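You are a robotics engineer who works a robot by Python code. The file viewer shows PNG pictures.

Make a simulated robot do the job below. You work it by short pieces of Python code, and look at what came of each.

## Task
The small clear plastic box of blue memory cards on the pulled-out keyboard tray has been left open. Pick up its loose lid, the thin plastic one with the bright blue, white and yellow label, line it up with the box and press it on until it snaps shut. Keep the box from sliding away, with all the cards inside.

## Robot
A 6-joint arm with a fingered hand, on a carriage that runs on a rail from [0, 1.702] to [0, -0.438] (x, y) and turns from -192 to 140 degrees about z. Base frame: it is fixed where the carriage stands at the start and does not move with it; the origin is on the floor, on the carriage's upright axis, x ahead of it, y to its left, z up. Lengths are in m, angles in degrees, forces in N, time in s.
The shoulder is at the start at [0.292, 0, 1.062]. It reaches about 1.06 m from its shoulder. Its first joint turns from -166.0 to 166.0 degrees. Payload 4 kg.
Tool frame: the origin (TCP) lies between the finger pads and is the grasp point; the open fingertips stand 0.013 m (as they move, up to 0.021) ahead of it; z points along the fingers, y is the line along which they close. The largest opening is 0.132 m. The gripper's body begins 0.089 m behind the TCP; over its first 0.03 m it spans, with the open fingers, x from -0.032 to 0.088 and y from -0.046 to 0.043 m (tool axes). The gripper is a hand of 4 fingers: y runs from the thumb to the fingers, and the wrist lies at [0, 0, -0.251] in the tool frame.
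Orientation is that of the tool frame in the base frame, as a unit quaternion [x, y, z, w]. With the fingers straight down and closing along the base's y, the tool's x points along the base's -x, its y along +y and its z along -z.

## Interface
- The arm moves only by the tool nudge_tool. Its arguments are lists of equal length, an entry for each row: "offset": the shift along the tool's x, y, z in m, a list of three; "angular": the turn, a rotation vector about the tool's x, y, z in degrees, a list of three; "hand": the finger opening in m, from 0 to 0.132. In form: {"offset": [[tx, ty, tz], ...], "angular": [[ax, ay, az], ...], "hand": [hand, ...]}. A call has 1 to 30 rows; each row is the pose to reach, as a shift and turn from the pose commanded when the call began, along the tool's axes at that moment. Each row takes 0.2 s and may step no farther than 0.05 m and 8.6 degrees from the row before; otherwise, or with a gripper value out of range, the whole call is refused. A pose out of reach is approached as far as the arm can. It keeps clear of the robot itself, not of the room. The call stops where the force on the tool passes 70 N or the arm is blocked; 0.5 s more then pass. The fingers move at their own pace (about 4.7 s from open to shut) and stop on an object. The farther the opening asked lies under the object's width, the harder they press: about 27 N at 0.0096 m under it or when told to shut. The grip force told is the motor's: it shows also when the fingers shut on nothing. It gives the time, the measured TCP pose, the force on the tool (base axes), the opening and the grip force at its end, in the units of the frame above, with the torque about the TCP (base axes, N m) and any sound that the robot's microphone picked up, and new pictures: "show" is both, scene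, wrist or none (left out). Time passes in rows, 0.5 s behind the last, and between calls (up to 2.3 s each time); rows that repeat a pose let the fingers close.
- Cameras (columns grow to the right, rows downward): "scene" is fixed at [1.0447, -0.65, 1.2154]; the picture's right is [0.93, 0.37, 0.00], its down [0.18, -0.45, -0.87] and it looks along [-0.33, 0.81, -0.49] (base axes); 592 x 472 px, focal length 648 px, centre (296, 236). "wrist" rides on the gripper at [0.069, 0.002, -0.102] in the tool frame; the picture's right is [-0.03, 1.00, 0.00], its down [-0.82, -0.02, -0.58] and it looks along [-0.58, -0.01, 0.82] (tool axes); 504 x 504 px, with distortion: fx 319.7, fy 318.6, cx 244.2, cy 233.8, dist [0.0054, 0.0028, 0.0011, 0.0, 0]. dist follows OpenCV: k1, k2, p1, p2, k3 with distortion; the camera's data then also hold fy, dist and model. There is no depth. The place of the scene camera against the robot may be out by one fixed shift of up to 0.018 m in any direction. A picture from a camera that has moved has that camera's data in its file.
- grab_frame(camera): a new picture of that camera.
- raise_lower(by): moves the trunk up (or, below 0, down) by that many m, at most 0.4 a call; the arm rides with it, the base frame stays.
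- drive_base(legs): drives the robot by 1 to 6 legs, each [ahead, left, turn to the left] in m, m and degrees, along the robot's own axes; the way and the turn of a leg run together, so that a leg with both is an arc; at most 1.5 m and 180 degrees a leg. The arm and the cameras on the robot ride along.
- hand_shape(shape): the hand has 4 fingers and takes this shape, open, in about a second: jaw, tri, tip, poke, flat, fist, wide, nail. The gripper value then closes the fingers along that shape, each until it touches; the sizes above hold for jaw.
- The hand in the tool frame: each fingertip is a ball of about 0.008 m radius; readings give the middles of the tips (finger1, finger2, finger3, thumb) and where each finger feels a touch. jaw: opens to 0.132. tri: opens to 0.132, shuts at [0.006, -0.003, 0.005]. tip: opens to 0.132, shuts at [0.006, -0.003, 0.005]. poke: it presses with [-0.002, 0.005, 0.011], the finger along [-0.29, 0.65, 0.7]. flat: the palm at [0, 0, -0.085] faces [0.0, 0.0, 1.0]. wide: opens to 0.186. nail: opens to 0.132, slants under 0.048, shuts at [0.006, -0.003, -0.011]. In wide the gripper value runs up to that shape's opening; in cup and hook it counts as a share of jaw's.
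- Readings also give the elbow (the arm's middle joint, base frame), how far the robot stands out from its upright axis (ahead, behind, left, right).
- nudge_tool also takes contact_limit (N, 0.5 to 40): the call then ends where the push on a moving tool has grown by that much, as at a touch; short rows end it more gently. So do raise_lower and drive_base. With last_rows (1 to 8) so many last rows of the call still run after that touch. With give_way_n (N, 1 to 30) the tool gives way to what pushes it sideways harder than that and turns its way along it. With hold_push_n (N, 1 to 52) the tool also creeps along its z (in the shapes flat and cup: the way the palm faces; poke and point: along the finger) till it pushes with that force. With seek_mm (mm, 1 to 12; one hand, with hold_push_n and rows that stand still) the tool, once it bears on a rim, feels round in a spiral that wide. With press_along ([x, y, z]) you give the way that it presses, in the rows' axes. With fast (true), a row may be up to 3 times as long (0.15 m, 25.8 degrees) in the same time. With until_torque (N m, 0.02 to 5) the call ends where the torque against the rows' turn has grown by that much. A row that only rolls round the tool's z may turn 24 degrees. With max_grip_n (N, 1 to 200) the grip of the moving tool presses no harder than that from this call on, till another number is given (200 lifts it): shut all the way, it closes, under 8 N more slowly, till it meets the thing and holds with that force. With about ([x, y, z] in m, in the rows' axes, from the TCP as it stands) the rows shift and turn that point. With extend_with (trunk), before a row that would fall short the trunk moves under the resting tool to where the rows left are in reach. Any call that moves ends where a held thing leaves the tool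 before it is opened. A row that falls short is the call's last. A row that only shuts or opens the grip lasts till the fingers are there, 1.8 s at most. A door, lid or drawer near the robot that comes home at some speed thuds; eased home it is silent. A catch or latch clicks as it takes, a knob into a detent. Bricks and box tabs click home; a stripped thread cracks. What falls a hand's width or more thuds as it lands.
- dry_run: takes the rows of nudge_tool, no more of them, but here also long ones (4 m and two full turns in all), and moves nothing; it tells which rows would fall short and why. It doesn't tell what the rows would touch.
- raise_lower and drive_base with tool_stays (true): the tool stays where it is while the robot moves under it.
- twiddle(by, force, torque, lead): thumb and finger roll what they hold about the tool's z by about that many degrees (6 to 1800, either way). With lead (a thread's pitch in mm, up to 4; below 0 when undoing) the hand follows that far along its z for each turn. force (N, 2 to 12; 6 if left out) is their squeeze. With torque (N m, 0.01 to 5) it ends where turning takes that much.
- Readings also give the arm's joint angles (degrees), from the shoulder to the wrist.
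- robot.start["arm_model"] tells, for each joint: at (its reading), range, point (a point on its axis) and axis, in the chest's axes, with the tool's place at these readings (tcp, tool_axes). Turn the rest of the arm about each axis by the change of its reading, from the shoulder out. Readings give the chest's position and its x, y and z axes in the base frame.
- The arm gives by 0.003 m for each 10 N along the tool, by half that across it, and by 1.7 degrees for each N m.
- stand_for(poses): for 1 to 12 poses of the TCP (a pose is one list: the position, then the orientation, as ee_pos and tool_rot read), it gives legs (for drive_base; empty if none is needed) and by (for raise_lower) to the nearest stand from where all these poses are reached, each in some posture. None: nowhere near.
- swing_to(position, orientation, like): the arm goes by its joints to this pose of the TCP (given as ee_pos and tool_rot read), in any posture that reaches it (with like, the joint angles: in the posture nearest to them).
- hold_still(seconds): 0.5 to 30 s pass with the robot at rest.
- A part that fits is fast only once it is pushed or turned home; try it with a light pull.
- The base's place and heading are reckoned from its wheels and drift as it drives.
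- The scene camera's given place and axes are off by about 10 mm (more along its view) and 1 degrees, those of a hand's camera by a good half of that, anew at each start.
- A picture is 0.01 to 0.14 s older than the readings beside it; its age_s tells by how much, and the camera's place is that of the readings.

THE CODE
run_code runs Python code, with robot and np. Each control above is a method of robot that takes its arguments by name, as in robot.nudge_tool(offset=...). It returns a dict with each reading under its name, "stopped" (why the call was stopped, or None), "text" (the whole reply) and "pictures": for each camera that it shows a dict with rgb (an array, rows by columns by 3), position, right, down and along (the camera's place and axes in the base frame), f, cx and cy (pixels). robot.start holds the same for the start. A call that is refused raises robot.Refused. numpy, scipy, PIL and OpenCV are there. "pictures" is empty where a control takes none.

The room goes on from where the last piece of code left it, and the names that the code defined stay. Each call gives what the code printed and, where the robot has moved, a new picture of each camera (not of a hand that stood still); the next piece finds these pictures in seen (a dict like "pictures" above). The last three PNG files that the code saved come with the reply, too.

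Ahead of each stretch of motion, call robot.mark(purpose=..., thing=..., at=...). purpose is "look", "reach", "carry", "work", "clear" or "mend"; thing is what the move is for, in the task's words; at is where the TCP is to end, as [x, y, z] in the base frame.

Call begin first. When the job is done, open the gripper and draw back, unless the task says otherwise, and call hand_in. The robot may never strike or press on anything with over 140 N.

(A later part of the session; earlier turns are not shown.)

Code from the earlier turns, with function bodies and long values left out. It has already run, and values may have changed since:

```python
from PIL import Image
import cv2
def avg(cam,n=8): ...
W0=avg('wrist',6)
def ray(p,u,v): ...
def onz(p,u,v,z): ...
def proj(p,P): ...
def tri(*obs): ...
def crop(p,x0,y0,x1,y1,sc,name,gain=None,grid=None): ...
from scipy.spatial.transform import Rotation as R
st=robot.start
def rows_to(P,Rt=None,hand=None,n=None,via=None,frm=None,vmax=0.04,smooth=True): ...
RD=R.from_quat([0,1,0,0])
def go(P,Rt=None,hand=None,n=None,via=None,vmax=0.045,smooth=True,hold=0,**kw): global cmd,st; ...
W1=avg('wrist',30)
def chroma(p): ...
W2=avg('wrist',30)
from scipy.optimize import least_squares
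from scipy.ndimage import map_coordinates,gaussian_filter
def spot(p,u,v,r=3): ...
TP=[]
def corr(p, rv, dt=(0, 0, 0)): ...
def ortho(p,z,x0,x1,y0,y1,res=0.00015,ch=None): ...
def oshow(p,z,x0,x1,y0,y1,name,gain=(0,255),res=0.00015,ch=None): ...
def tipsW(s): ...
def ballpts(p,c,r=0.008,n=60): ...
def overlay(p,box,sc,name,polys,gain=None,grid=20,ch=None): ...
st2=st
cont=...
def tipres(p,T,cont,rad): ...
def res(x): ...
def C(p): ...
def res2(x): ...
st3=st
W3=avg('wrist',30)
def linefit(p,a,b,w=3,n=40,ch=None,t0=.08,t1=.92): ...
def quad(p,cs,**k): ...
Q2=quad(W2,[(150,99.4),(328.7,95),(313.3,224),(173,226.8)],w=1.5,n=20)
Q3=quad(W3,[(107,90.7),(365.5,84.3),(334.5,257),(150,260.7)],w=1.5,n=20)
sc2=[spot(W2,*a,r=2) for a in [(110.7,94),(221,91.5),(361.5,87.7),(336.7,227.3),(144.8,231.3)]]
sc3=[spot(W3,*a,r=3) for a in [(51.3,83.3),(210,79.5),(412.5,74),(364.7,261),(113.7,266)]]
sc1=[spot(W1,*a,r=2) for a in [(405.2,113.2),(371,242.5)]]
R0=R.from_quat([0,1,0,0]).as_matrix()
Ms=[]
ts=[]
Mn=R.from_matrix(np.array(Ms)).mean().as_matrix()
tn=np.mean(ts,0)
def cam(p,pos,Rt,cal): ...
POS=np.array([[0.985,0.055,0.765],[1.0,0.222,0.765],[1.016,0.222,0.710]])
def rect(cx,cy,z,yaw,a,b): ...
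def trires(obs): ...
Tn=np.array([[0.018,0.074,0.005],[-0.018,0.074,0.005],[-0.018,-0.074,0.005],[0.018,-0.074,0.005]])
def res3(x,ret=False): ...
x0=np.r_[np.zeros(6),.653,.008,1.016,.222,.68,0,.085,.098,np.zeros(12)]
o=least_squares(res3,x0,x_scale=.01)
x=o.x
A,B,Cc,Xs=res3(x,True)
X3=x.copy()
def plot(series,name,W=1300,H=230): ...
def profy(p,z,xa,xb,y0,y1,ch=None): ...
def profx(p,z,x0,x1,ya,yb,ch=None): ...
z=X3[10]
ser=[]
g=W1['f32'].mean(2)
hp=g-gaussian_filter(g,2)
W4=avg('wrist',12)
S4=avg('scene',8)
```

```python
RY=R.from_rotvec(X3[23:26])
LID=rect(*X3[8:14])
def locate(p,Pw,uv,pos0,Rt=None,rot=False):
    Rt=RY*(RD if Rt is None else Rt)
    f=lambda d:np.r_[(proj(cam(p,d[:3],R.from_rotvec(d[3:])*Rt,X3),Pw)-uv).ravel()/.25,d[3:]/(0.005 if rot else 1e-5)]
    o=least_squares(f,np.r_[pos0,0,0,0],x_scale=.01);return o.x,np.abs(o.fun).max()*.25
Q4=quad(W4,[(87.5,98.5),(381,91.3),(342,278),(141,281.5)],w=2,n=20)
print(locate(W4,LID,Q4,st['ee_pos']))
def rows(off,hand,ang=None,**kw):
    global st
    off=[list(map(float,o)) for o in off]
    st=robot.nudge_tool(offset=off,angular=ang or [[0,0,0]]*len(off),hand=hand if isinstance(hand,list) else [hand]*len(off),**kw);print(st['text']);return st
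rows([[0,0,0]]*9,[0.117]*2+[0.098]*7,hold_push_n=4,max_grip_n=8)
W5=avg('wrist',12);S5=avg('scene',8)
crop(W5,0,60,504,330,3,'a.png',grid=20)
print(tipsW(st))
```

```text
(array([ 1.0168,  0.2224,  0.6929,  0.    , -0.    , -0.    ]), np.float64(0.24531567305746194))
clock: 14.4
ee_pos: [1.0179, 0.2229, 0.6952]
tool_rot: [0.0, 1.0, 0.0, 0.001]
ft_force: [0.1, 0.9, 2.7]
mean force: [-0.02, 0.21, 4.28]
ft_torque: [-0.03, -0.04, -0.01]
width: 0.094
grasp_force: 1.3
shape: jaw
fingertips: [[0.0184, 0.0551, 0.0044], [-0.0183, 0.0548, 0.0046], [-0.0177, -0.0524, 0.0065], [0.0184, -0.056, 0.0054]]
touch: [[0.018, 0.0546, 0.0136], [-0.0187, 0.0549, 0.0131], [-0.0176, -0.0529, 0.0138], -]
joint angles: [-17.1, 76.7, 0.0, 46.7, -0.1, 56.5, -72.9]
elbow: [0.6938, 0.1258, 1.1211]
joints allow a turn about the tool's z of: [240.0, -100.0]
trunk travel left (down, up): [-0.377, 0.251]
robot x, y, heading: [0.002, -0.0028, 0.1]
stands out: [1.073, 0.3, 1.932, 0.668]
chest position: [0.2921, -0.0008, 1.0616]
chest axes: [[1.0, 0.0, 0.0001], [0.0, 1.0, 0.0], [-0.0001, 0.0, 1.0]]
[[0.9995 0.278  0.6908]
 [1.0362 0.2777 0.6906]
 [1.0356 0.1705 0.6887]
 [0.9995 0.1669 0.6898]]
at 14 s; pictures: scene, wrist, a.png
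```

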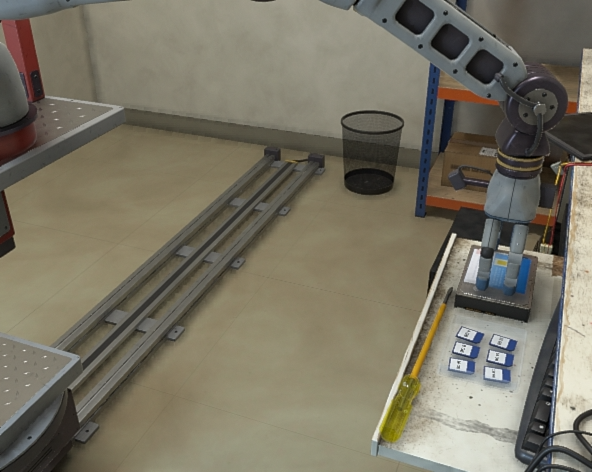

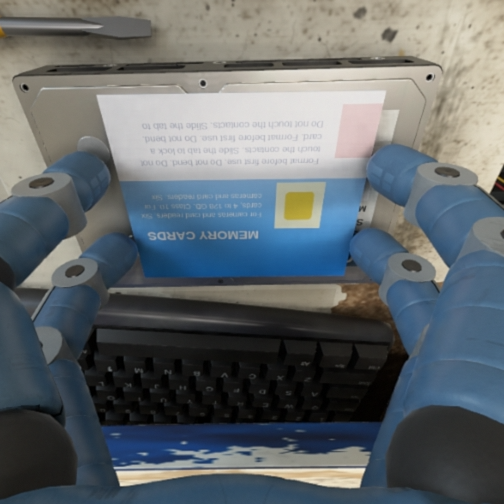

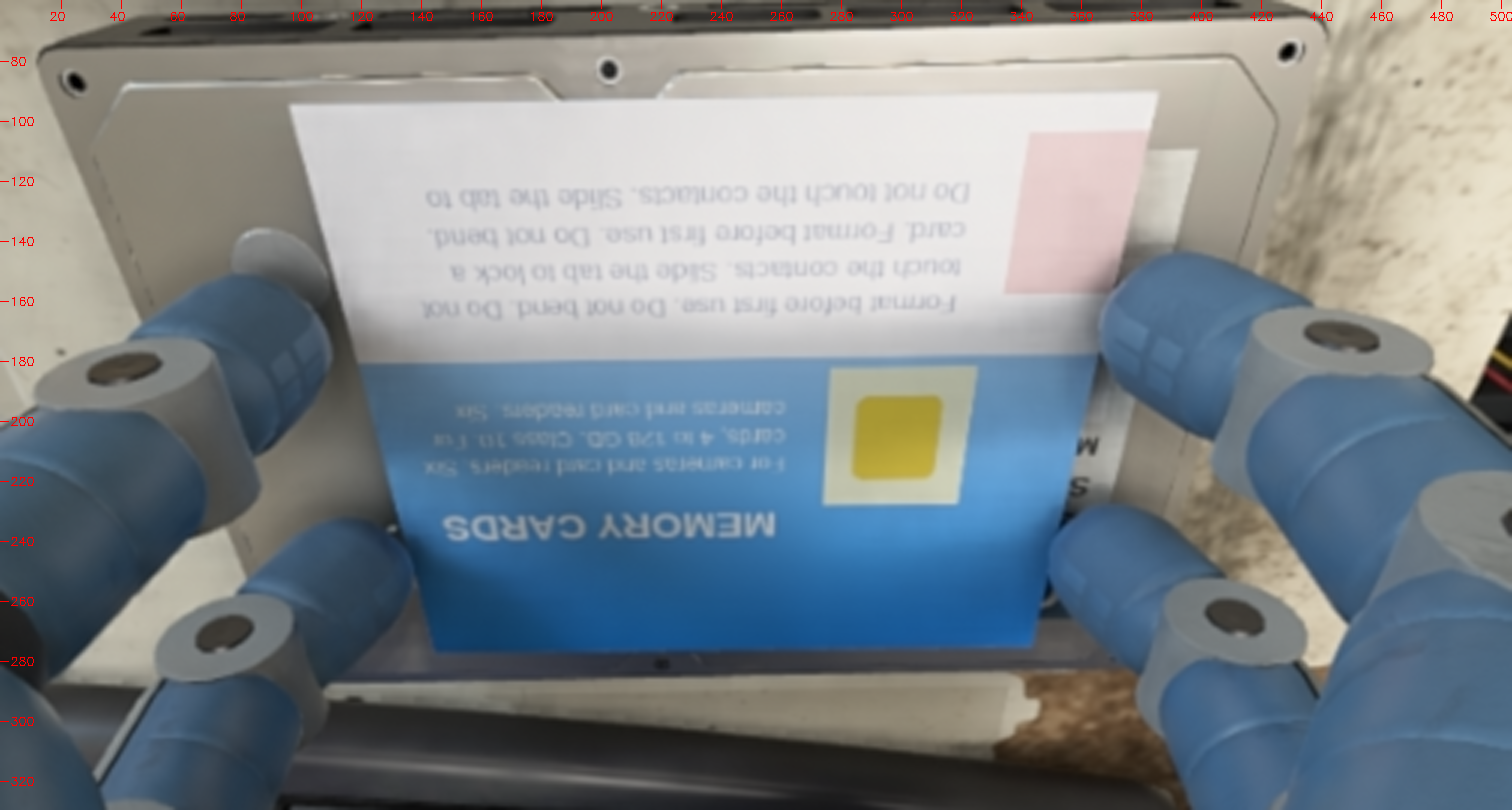

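```python
sc5=np.array([spot(W5,*a,r=3) for a in [(25,86.7),(202.7,83),(428.7,76.7)]])
print(locate(W5,Xs[:3],sc5,st['ee_pos']))
pos5=locate(W5,Xs[:3],sc5,st['ee_pos'])[0][:3];c5=cam(W5,pos5,RY*RD,X3)
Q5=quad(W5,[(96,94.3),(385.7,90),(343.5,275),(144.5,277)],w=2,n=20)
def lidfit(c,Q,x0):
    loc=rect(0,0,0,0,X3[12],X3[13])
    f=lambda x:(proj(c,R.from_rotvec([x[3],x[4],0]).apply(R.from_rotvec([0,0,x[5]]).apply(loc))+x[:3])-Q).ravel()
    o=least_squares(f,x0,x_scale=.01);print('lid',o.x[:3],np.degrees(o.x[3:]),np.abs(o.fun).max());return o.x
lidfit(c5,Q5,[1.016,.222,.68,0,0,0])
c4=cam(W4,[1.0168,0.2224,0.6929],RY*RD,X3)
# desk edge lines
def line_xz(obs):
    Am=[];b=[]
    for p,u,v in obs:
        o,d=ray(p,u,v);n=np.array([d[2],-d[0]]);n/=np.linalg.norm(n);Am.append(n);b.append(n@o[[0,2]])
    return np.linalg.lstsq(np.array(Am),np.array(b),rcond=None)[:2]
for w in (W2,W3,W4):
    col=w['f32'][:,225:265].mean(1);d=col[:,2]-col[:,0];print([(i,int(col[i,2]),int(d[i])) for i in range(315,490) if abs(d[i]-d[i-1])>7])
print(line_xz([(B,245,321.5),(Cc,245,392.5),(c4,245,430)]),line_xz([(B,245,344),(Cc,245,431)]))
def onx(p,u,v,x):
    o,d=ray(p,u,v);return o+d*(x-o[0])/d[0]
for c,pos,uvs in ((c4,[1.0168,0.2224,0.6929],[(11,182),(469,173)]),(B,POS[1],[(474.5,172),(0,182),(507,232)])):
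    for u,v in uvs:print(onx(c,u,v,pos[0]-.027)-pos)
print('kbd',[onz(Cc,u,v,.662) for u,v in [(100,277),(240,289),(380,305)]])
```

```text
(array([ 1.0175,  0.2232,  0.6948, -0.    , -0.    ,  0.    ]), np.float64(0.4989118513952775))
lid [1.0168 0.2244 0.68  ] [ 0.3033  0.1251 -0.7938] 0.16104708403106827
[(320, 39, 20), (321, 74, 39), (322, 85, 54), (323, 90, 62), (326, 71, 45), (327, 63, 37), (333, 141, 31), (336, 146, 11), (344, 146, -18), (345, 177, -38), (346, 160, -52), (473, 108, -15), (474, 103, -4), (475, 94, 5), (476, 91, 13)]
[(392, 49, 20), (393, 63, 34), (394, 69, 44), (401, 59, 35), (412, 123, 25), (430, 92, -5), (431, 160, -22), (432, 169, -39), (433, 153, -51), (473, 161, -16), (474, 102, 0), (475, 77, 15), (476, 79, 23)]
[(429, 43, 21), (430, 65, 36), (431, 75, 49), (439, 72, 47), (440, 64, 39), (453, 115, 35), (454, 142, 24), (462, 146, 8), (474, 93, 15)]
(array([1.1008, 0.7306]), array([0.])) (array([1.101 , 0.7475]), array([], dtype=float64))
[-0.027  -0.0656  0.0162]
[-0.027   0.066   0.0183]
[-0.027   0.0677  0.0182]
[-0.027  -0.0688  0.0164]
[-0.027   0.0575  0.0471]
kbd [array([1.0866, 0.1305, 0.662 ]), array([1.1001, 0.219 , 0.662 ]), array([1.1182, 0.3141, 0.662 ])]
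at 14 s; pictures: none, as the robot has not moved
```

```python
robot.mark(purpose="work",thing="loose lid",at=[1.018,0.223,0.695])
a=[0,1,3,7,12,17,22,26,29,30]
rows([[-0.0005*t/30,0,0] for t in a],0.092,ang=[[0,0,t] for t in a],hold_push_n=4)
W6=avg('wrist',8);S6=avg('scene',8)
crop(S6,430,190,560,330,7,'b.png',grid=10)
print(R.from_quat(st['tool_rot']).as_euler('xyz',degrees=True))
```

```text
clock: 16.9
ee_pos: [1.018, 0.2225, 0.6948]
tool_rot: [0.258, 0.966, 0.001, 0.0]
ft_force: [1.4, -0.1, 4.9]
ft_torque: [0.01, -0.01, 0.11]
width: 0.0919
grasp_force: 0.6
shape: jaw
fingertips: [[0.0184, 0.0551, 0.0044], [-0.0178, 0.0567, 0.0046], [-0.0183, -0.052, 0.005], [0.0177, -0.0529, 0.006]]
touch: [[0.018, 0.055, 0.0129], [-0.0189, 0.0554, 0.0127], [-0.018, -0.0522, 0.0118], [0.0179, -0.0529, 0.0118]]
joint angles: [-17.0, 76.8, 0.0, 46.4, 0.0, 56.8, -43.1]
elbow: [0.6975, 0.1263, 1.1183]
joints allow a turn about the tool's z of: [210.0, -130.0]
trunk travel left (down, up): [-0.377, 0.251]
robot x, y, heading: [0.002, -0.0028, 0.1]
stands out: [1.079, 0.3, 1.932, 0.668]
chest position: [0.2921, -0.0008, 1.0616]
chest axes: [[1.0, 0.0001, 0.0001], [-0.0001, 1.0, 0.0], [-0.0001, 0.0, 1.0]]
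[179.8893  -0.0296 150.0929]
at 17 s; pictures: scene, wrist, b.png
```

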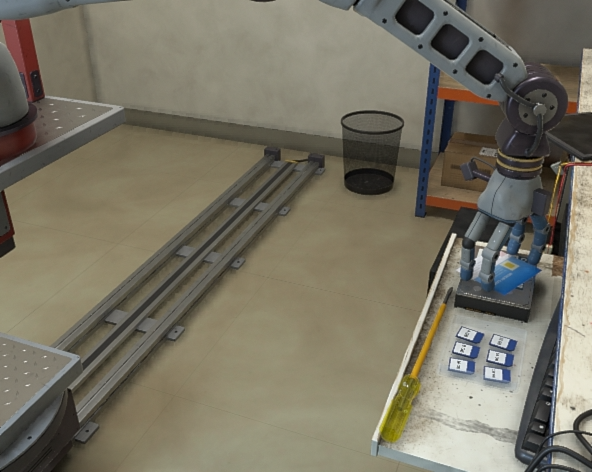

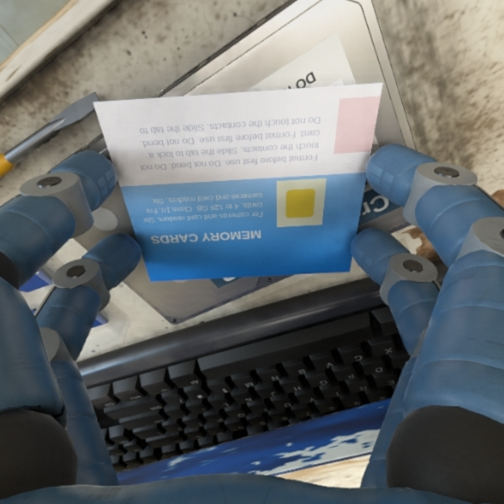

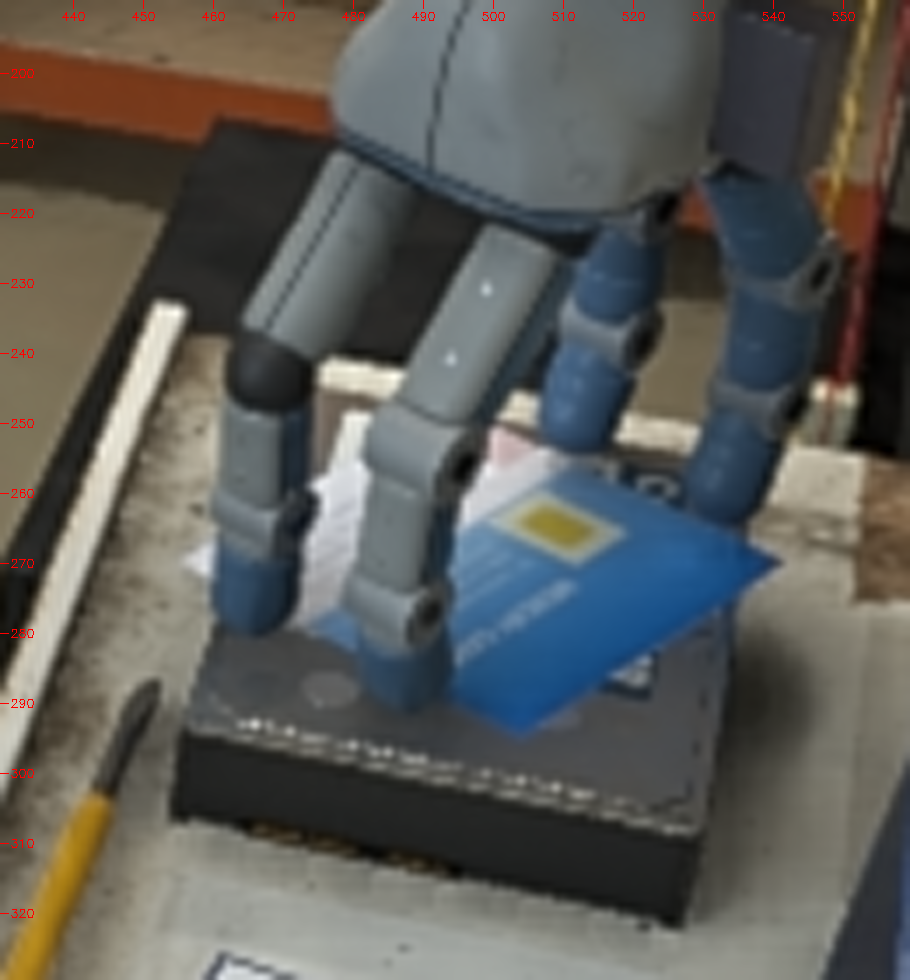

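```python
a=[2,6,12,18,24,30,36,42,48,54,58,60]
rows([[0,0,0] for t in a],0.092,ang=[[0,0,t] for t in a],hold_push_n=4)
st7=st
W7=avg('wrist',20);S7=avg('scene',8)
crop(S7,430,190,560,330,7,'b.png',grid=10)
crop(W7,0,20,504,350,3,'a.png',grid=20)
print(R.from_quat(st['tool_rot']).as_euler('xyz',degrees=True))
```

```text
clock: 19.7
ee_pos: [1.0168, 0.2223, 0.6949]
tool_rot: [0.706, 0.708, 0.001, 0.001]
ft_force: [-0.3, 0.0, 3.7]
ft_torque: [-0.01, 0.03, 0.04]
width: 0.0918
grasp_force: 0.6
shape: jaw
fingertips: [[0.0181, 0.0547, 0.005], [-0.0176, 0.0541, 0.0052], [-0.0183, -0.052, 0.005], [0.0175, -0.0544, 0.0062]]
touch: [[0.0174, 0.0541, 0.0129], [-0.0182, 0.055, 0.0133], [-0.0173, -0.0521, 0.0119], [0.0175, -0.054, 0.0124]]
joint angles: [-17.1, 76.8, 0.0, 46.5, -0.1, 56.6, 16.9]
elbow: [0.6975, 0.1263, 1.1183]
joints allow a turn about the tool's z of: [150.0, -190.0]
trunk travel left (down, up): [-0.377, 0.251]
robot x, y, heading: [0.002, -0.0028, 0.1]
stands out: [1.091, 0.3, 1.932, 0.668]
chest position: [0.292, -0.0008, 1.0616]
chest axes: [[1.0, 0.0, 0.0002], [0.0, 1.0, 0.0], [-0.0002, 0.0, 1.0]]
[179.8379   0.0002  90.1621]
at 20 s; pictures: scene, wrist, b.png, a.png
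```

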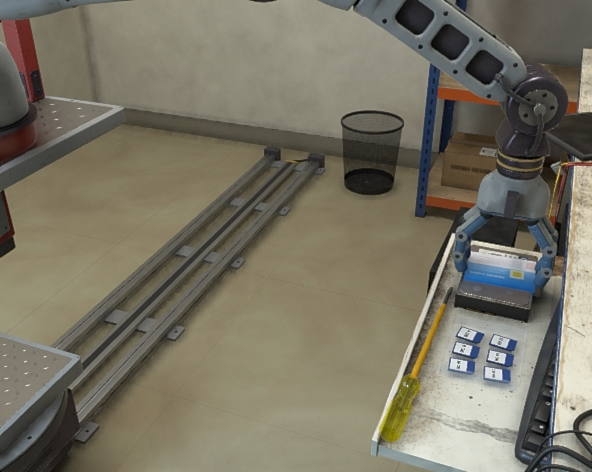

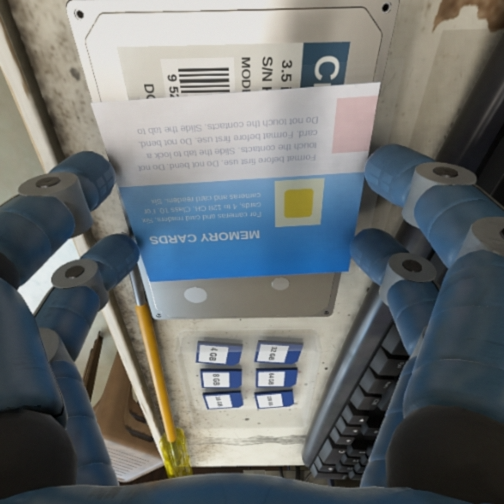

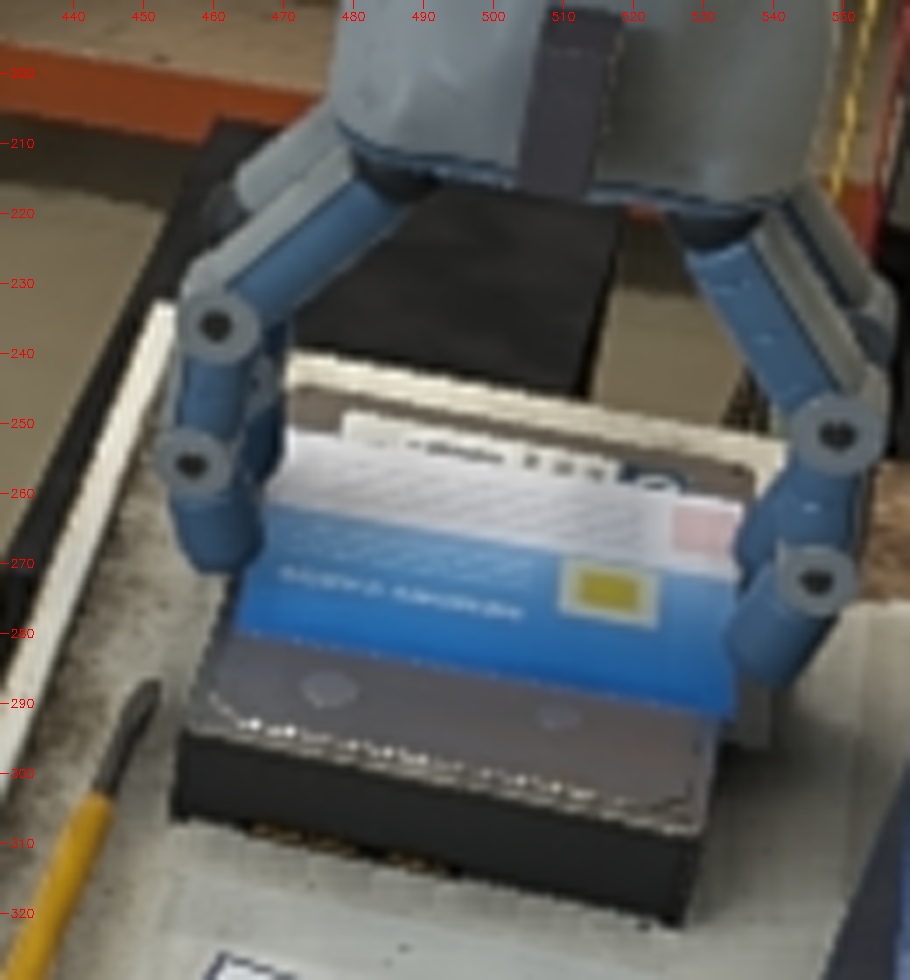

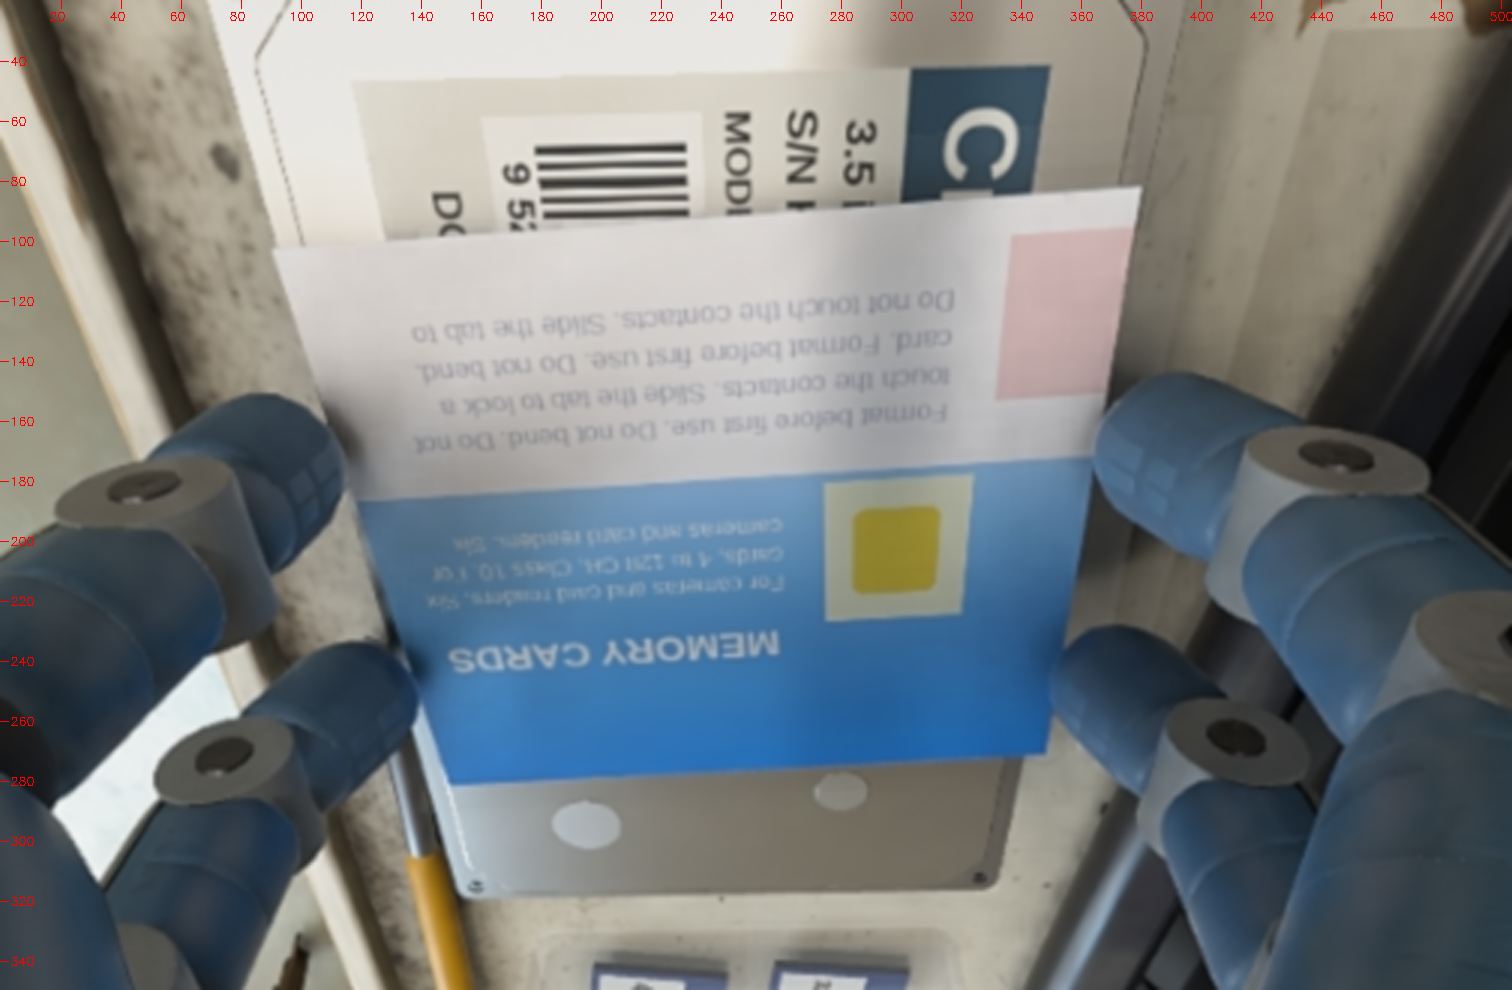

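```python
R90=RD*R.from_rotvec([0,0,90],degrees=True)
sc7=np.array([spot(W7,*a,r=3) for a in [(158.3,315),(80,13.5),(386,8.5),(326,312.3)]]);print(sc7)
r7=locate(W7,Xs[[0,2,3,4]],sc7,st['ee_pos'],R90,rot=True);print(r7,np.degrees(r7[0][3:]))
print(locate(W7,Xs[[0,2,3,4]],sc7,st['ee_pos'],R90))
c7=cam(W7,r7[0][:3],R.from_rotvec(r7[0][3:])*RY*R90,X3)
Q7=quad(W7,[(90.5,102.5),(380.5,81.3),(348,270.3),(150,281.5)],w=2,n=20)
l7=lidfit(c7,Q7,[1.016,.222,.68,0,0,-1.57])
print('HD centre',Xs[[0,2,3,4]].mean(0))
print('in tool');ct=cam(W7,[0,0,0],RD,X3);lidfit(ct,Q7,[0,0,-.014,0,0,0])
g=W7['f32'].mean(2);hp=g-gaussian_filter(g,2)
oshow(c7,l7[2],.95,1.09,.14,.30,'a.png',gain=(-3,3),ch={'f32':np.stack([hp]*3,-1)},res=.00013);
```

```text
[[158.4554 315.0247]
 [ 88.6226  28.2727]
 [385.7388   6.3093]
 [326.0701 312.2212]]
(array([ 1.018 ,  0.2251,  0.6962,  0.0055,  0.0099, -0.0071]), np.float64(5.224812528033077)) [ 0.3179  0.5653 -0.4044]
(array([ 1.0177,  0.2252,  0.6961,  0.    ,  0.    , -0.    ]), np.float64(6.339877591598914))
lid [1.0188 0.2262 0.6817] [  0.66     0.6284 -88.4027] 0.27850386743793365
HD centre [1.0184 0.2198 0.676 ]
in tool
lid [-0.001   0.0009 -0.0144] [-0.2447  0.289   2.1763] 0.27850384528912286
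at 20 s; pictures: a.png
```

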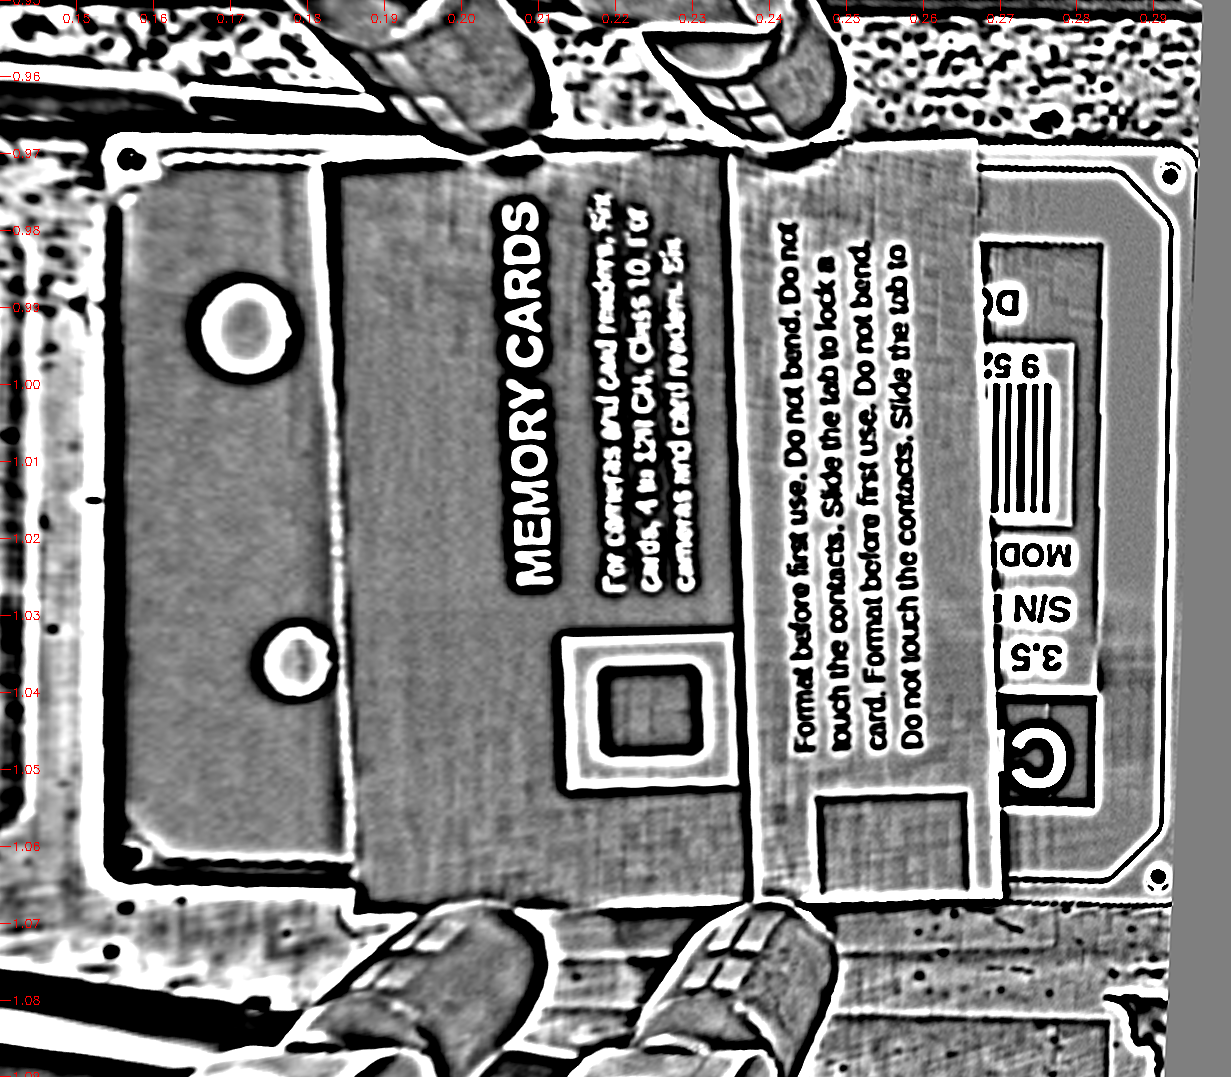

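```python
def cent(p,u,v,r=4):
    g=p['f32'].mean(2);x0,y0=int(round(u)),int(round(v));Y,X=np.mgrid[y0-r:y0+r+1,x0-r:x0+r+1];Z=g[Y,X]
    w=np.clip((Z.min()+np.median(Z))/2-Z,0,None);return (X*w).sum()/w.sum(),(Y*w).sum()/w.sum()
sc7[1]=cent(W7,80,13.5,5);sc7[2]=cent(W7,386,8.5,5);print(sc7)
r7=locate(W7,Xs[[0,2,3,4]],sc7,st['ee_pos'],R90,rot=True);print(r7,np.degrees(r7[0][3:]))
print(locate(W7,Xs[[0,2,3,4]],sc7,st['ee_pos'],R90))
c7=cam(W7,r7[0][:3],R.from_rotvec(r7[0][3:])*RY*R90,X3)
l7=lidfit(c7,Q7,[1.016,.222,.68,0,0,-1.57])
print([onz(c7,u,v,.668) for u,v in [(440,160),(390,280),(500,55)]])
print([onz(c7,u,v,.66) for u,v in [(134,265),(140,305)]])
print([onz(Cc,u,v,.655) for u,v in [(163,23),(163,38),(30,20),(30,40)]])
```

```text
[[158.4554 315.0247]
 [ 79.6796  13.9075]
 [384.9969   7.1721]
 [326.0701 312.2212]]
(array([ 1.0187,  0.2234,  0.6946,  0.0011, -0.0065,  0.0061]), np.float64(0.35123676218230493)) [ 0.0651 -0.3749  0.3472]
(array([1.0188, 0.2235, 0.6945, 0.    , 0.    , 0.    ]), np.float64(1.5271409003132668))
lid [1.0197 0.2245 0.6801] [  0.4055  -0.3059 -87.6485] 0.2785038637459536
[array([1.1045, 0.2354, 0.668 ]), array([1.1001, 0.1656, 0.668 ]), array([1.1125, 0.2743, 0.668 ])]
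[array([0.9583, 0.174 , 0.66  ]), array([0.9549, 0.1415, 0.66  ])]
[array([0.9534, 0.1928, 0.655 ]), array([0.9586, 0.1919, 0.655 ]), array([0.9511, 0.1393, 0.655 ]), array([0.9579, 0.1364, 0.655 ])]
at 20 s; pictures: none, as the robot has not moved
```

```python
robot.mark(purpose="reach",thing="loose lid",at=[1.019,0.2235,0.689])
zs=[-.003,-.0055,-.0065,-.0065,-.0065,-.006,-.005,-.003,-.0005,.002,.004,.0048]
fr=np.clip((np.arange(12)-1)/6,0,1)
rows([[.001*f,.0009*f,z] for f,z in zip(fr,zs)],[0.092]+[0.122]*11,ang=[[0,0,-2.2*float(f)] for f in fr])
W8=avg('wrist',12);S8=avg('scene',8)
crop(S8,430,190,570,330,7,'b.png',grid=10)
crop(W8,0,20,504,350,3,'a.png',grid=20)
```

```text
clock: 22.3
ee_pos: [1.0177, 0.2232, 0.6894]
tool_rot: [0.695, 0.719, 0.001, 0.0]
ft_force: [0.2, -0.4, 0.3]
ft_torque: [0.01, 0.01, -0.01]
width: 0.1227
grasp_force: 0.1
shape: jaw
fingertips: [[0.0176, 0.0688, 0.0044], [-0.0181, 0.0691, 0.0047], [-0.0182, -0.0685, 0.0058], [0.0177, -0.0688, 0.0062]]
joint angles: [-17.1, 77.6, 0.0, 45.6, -0.1, 56.7, 15.2]
elbow: [0.6966, 0.1228, 1.1135]
joints allow a turn about the tool's z of: [150.0, -180.0]
trunk travel left (down, up): [-0.377, 0.251]
robot x, y, heading: [0.002, -0.0028, 0.1]
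stands out: [1.099, 0.3, 1.932, 0.668]
chest position: [0.2922, -0.0008, 1.0615]
chest axes: [[1.0, 0.0, 0.0], [0.0, 1.0, 0.0], [0.0, 0.0, 1.0]]
at 22 s; pictures: scene, wrist, b.png, a.png
```

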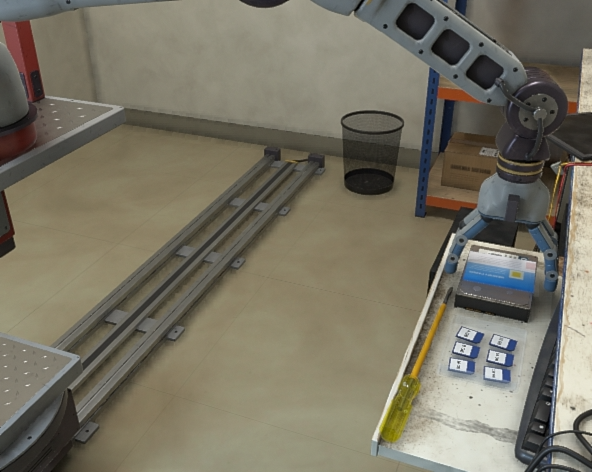

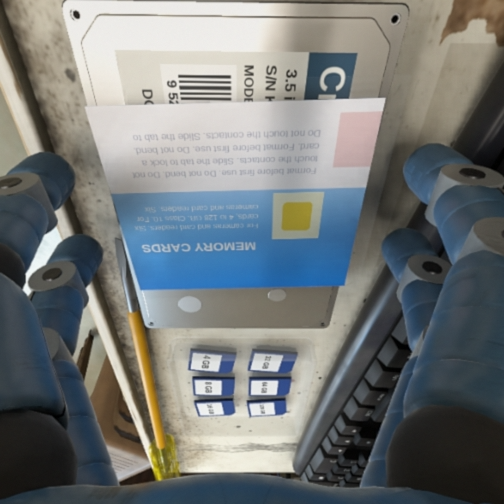

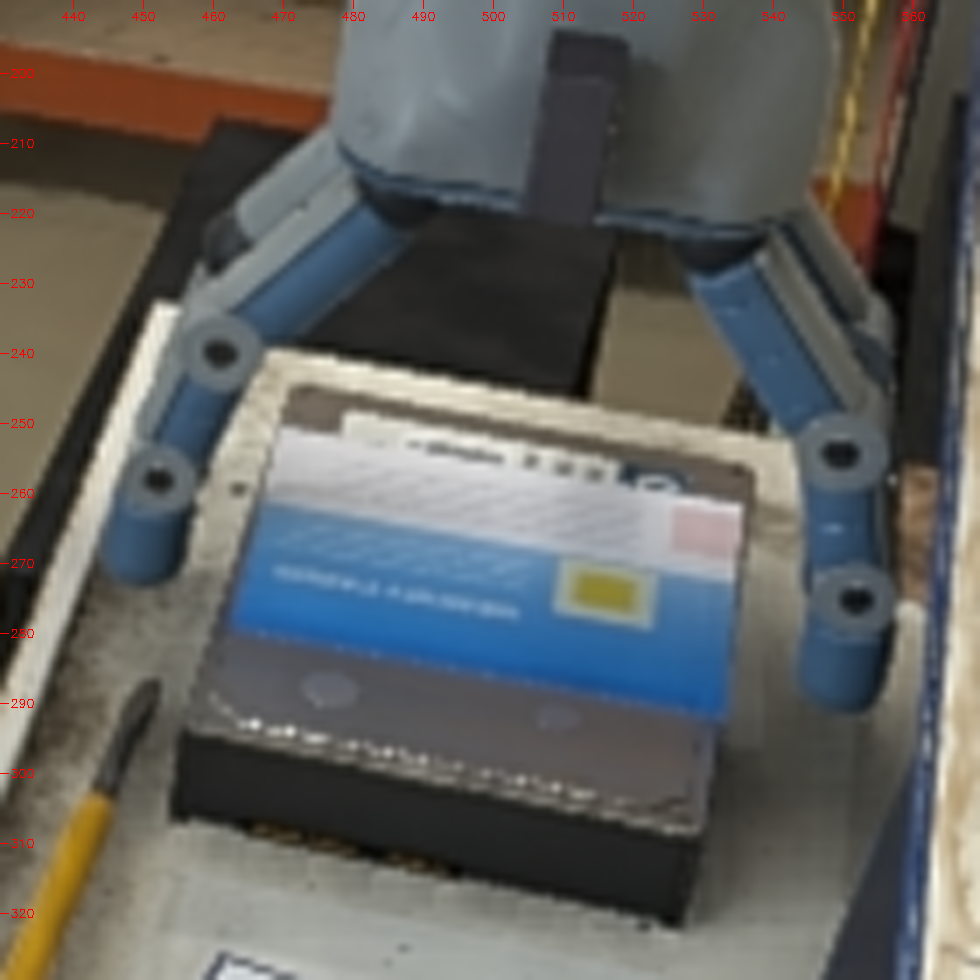

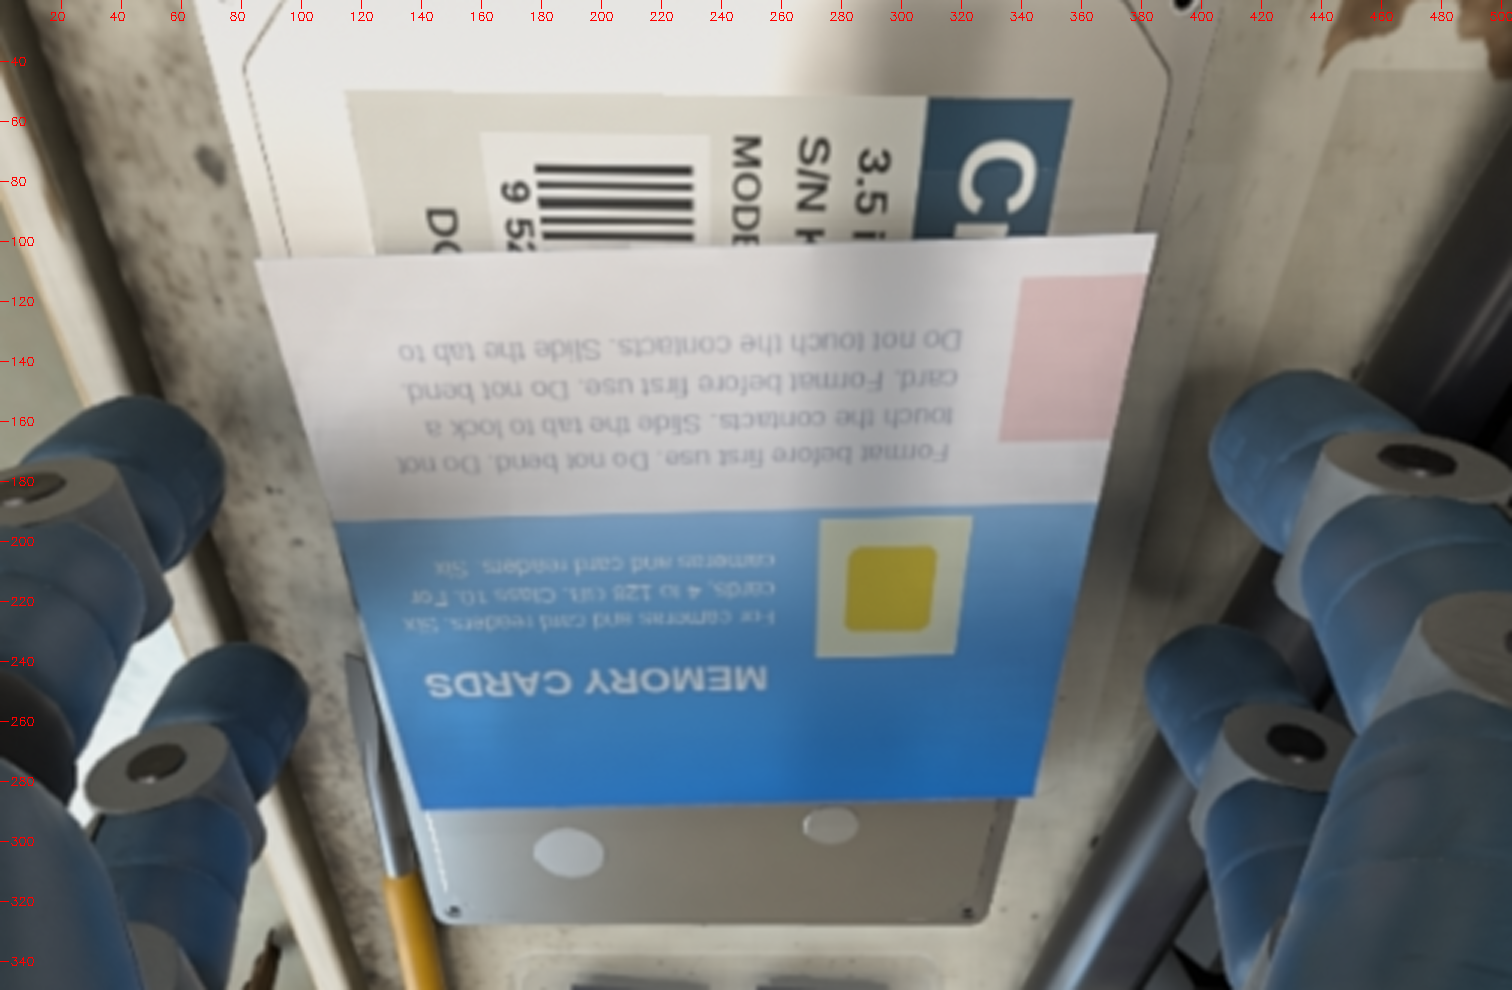

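```python
Q8=quad(W8,[(84.3,106),(385.5,97.3),(344.3,285),(140.5,289.7)],w=2,n=20)
lidfit(cam(W8,[0,0,0],RD,X3),Q8,[0,0,-.014,0,0,0])
rows([[0,0,.001]]*6,0.098,max_grip_n=10)
W9=avg('wrist',12);S9=avg('scene',8)
crop(S9,430,190,570,330,7,'b.png',grid=10)
crop(W9,0,20,504,350,3,'a.png',grid=20)
```

```text
lid [ 0.0008 -0.0003 -0.0086] [-0.2656  0.4315 -0.0264] 0.1916532082810818
clock: 24.2
ee_pos: [1.018, 0.2247, 0.6891]
tool_rot: [0.695, 0.719, 0.001, 0.0]
ft_force: [-0.9, 0.3, 0.5]
mean force: [-0.07, -0.21, 0.28]
ft_torque: [0.01, 0.02, -0.02]
width: 0.1093
grasp_force: 10.0
shape: jaw
fingertips: [[0.0179, 0.0602, 0.0064], [-0.0176, 0.0612, 0.0057], [-0.018, -0.0617, 0.0059], [0.018, -0.0623, 0.0062]]
touch: [[0.0191, 0.0547, 0.0063], [-0.0186, 0.0555, 0.006], [-0.018, -0.0572, 0.0065], [0.0176, -0.0566, 0.0063]]
joint angles: [-17.1, 77.7, 0.0, 45.7, -0.1, 56.6, 15.2]
elbow: [0.6974, 0.1251, 1.1147]
joints allow a turn about the tool's z of: [150.0, -180.0]
trunk travel left (down, up): [-0.377, 0.251]
robot x, y, heading: [0.002, -0.0028, 0.1]
stands out: [1.094, 0.3, 1.932, 0.668]
chest position: [0.2922, -0.0008, 1.0615]
chest axes: [[1.0, 0.0, 0.0], [0.0, 1.0, 0.0], [0.0, 0.0, 1.0]]
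at 24 s; pictures: scene, wrist, b.png, a.png
```

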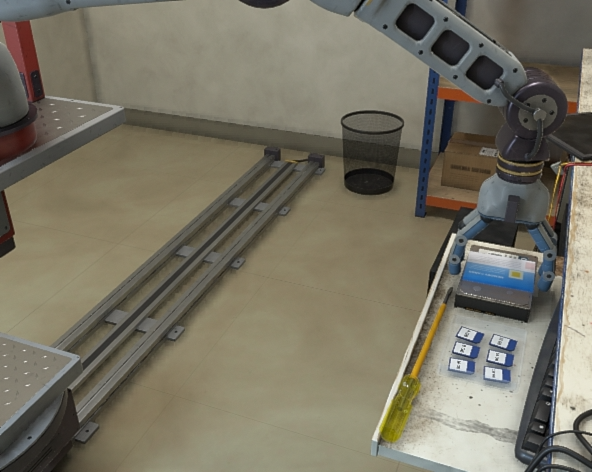

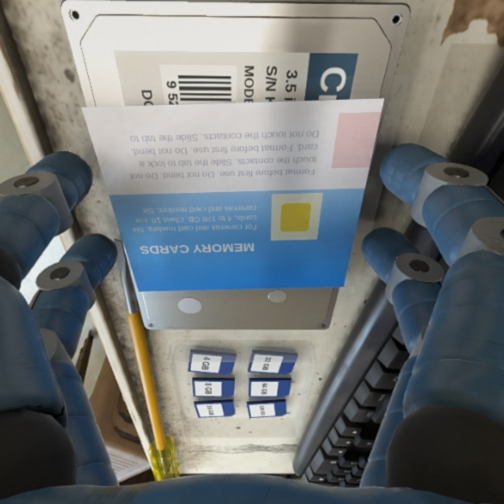

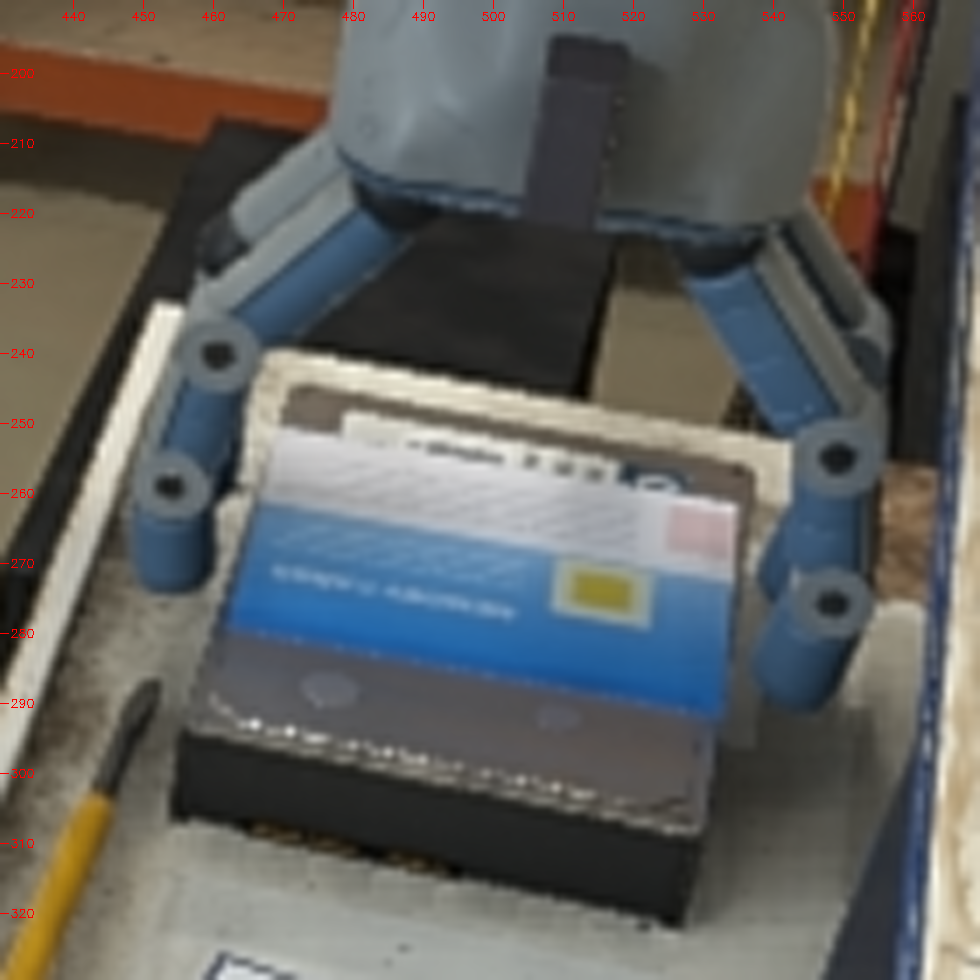

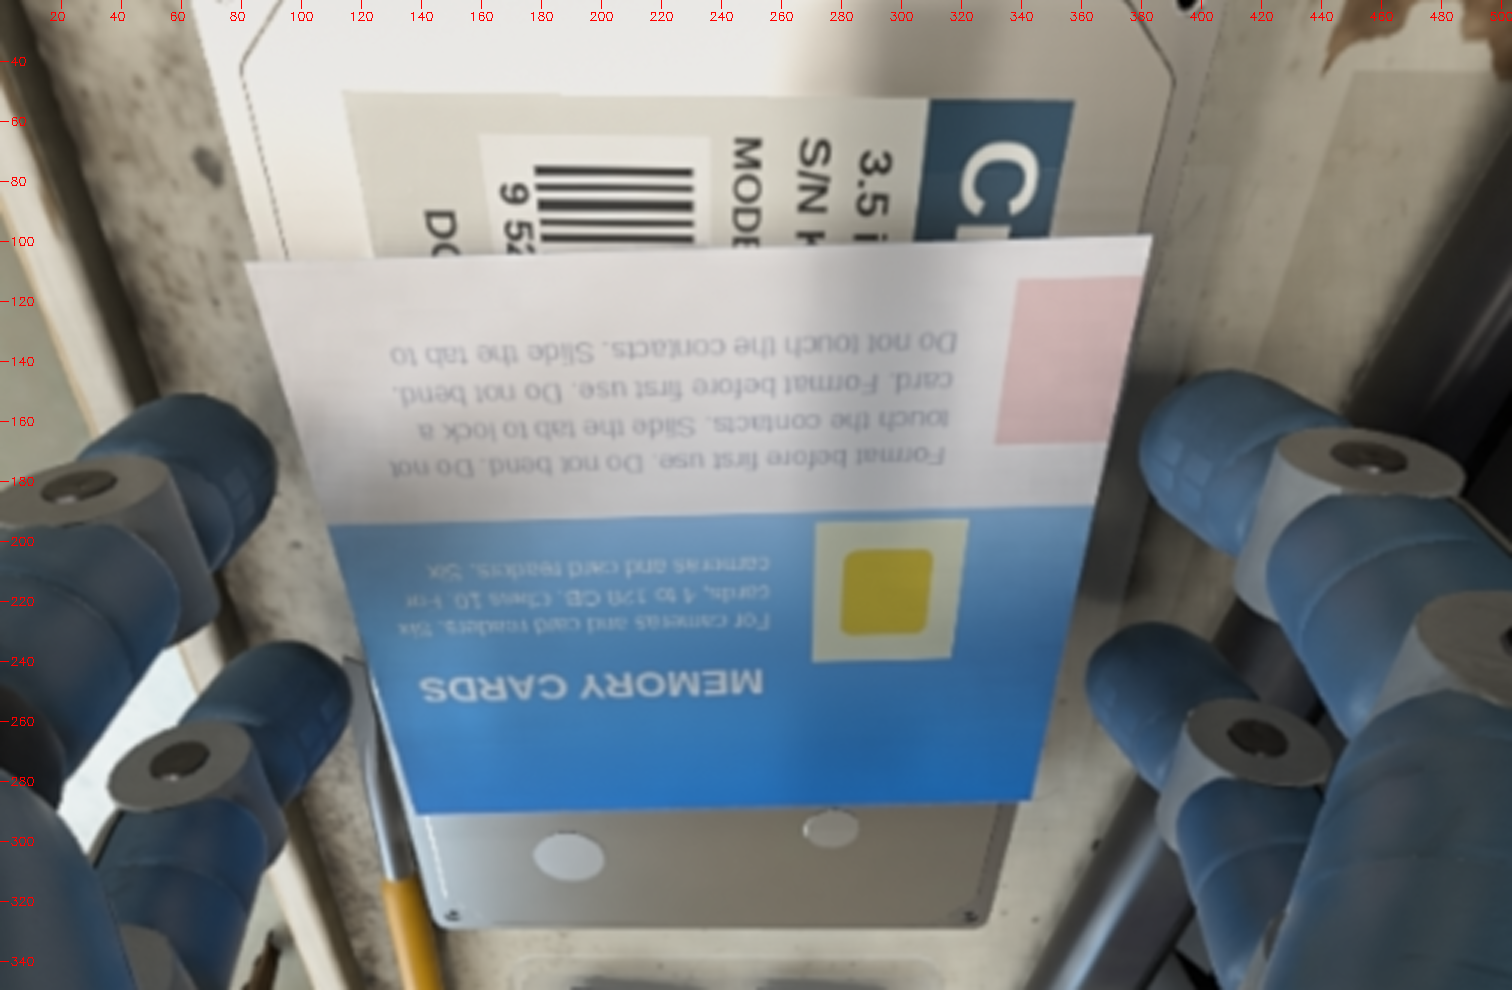

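```python
Q9=quad(W9,[(81,107),(383.7,97.7),(343.3,286),(138.3,291)],w=2,n=20)
l9=lidfit(cam(W9,[0,0,0],RD,X3),Q9,[0,0,-.014,0,0,0])
print(A['position'])
zt=X3[6];ch=chroma(W1)
ser=[('near x, y lo',*profx(A,zt,.968,.986,.005,.03,ch)),('near x, y hi',*profx(A,zt,.968,.986,.075,.10,ch)),
('far x y mid',*profx(A,zt,1.064,1.09,.04,.06,ch)),('far x y hi',*profx(A,zt,1.064,1.09,.08,.10,ch)),('far x y hi gray',*profx(A,zt,1.064,1.09,.08,.10))]
plot(ser,'a.png',H=200)
ser=[('y lo near',*profy(A,zt,.985,1.01,-.016,.004,ch)),('y lo far',*profy(A,zt,1.04,1.065,-.016,.004,ch)),('y lo gray',*profy(A,zt,.99,1.06,-.016,.004)),
('y hi near',*profy(A,zt,.985,1.01,.101,.121,ch)),('y hi far',*profy(A,zt,1.04,1.065,.101,.121,ch)),('y hi gray',*profy(A,zt,.99,1.06,.101,.121))]
plot(ser,'b.png',H=180)
# card centres
a=ortho(A,.659,.96,1.08,-.01,.12,.0002);m=((a[...,2]-a[...,0])>25).astype(np.uint8)
cs=[]
for c in cv2.findContours(m,cv2.RETR_EXTERNAL,cv2.CHAIN_APPROX_NONE)[0]:
    if cv2.contourArea(c)>5000:
        (u,v),(w,h),an=cv2.minAreaRect(c);cs.append([.96+v*.0002,-.01+u*.0002]);print(cs[-1],w*.2,h*.2,an)
print(np.mean(cs,0))
oshow(A,zt,.96,1.095,-.02,.125,'c.png',gain=(-25,3),ch=ch,res=.00013);
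```

```text
lid [ 0.0009 -0.001  -0.0078] [-0.3007  0.2829 -0.0029] 0.7052542112172375
[0.9178 0.0588 0.8665]
[1.0411, 0.0512] 33.0 24.0 90.0
[1.040738262939453, 0.018417849731445314] 33.17821350097656 24.280781555175782 83.84483337402344
[1.0412314392089843, 0.08414176025390625] 24.277261352539064 33.25194091796875 7.001267910003662
[0.9984972381591797, 0.051613604736328124] 24.056611633300783 32.695080566406254 2.573359489440918
[0.9982479522705078, 0.018732586669921877] 32.577484130859375 24.234329223632812 85.39990234375
[0.9986409729003906, 0.08442595825195313] 24.274522399902345 32.71783447265625 9.272602081298828
[1.0197 0.0514]
at 24 s; pictures: a.png, b.png, c.png
```

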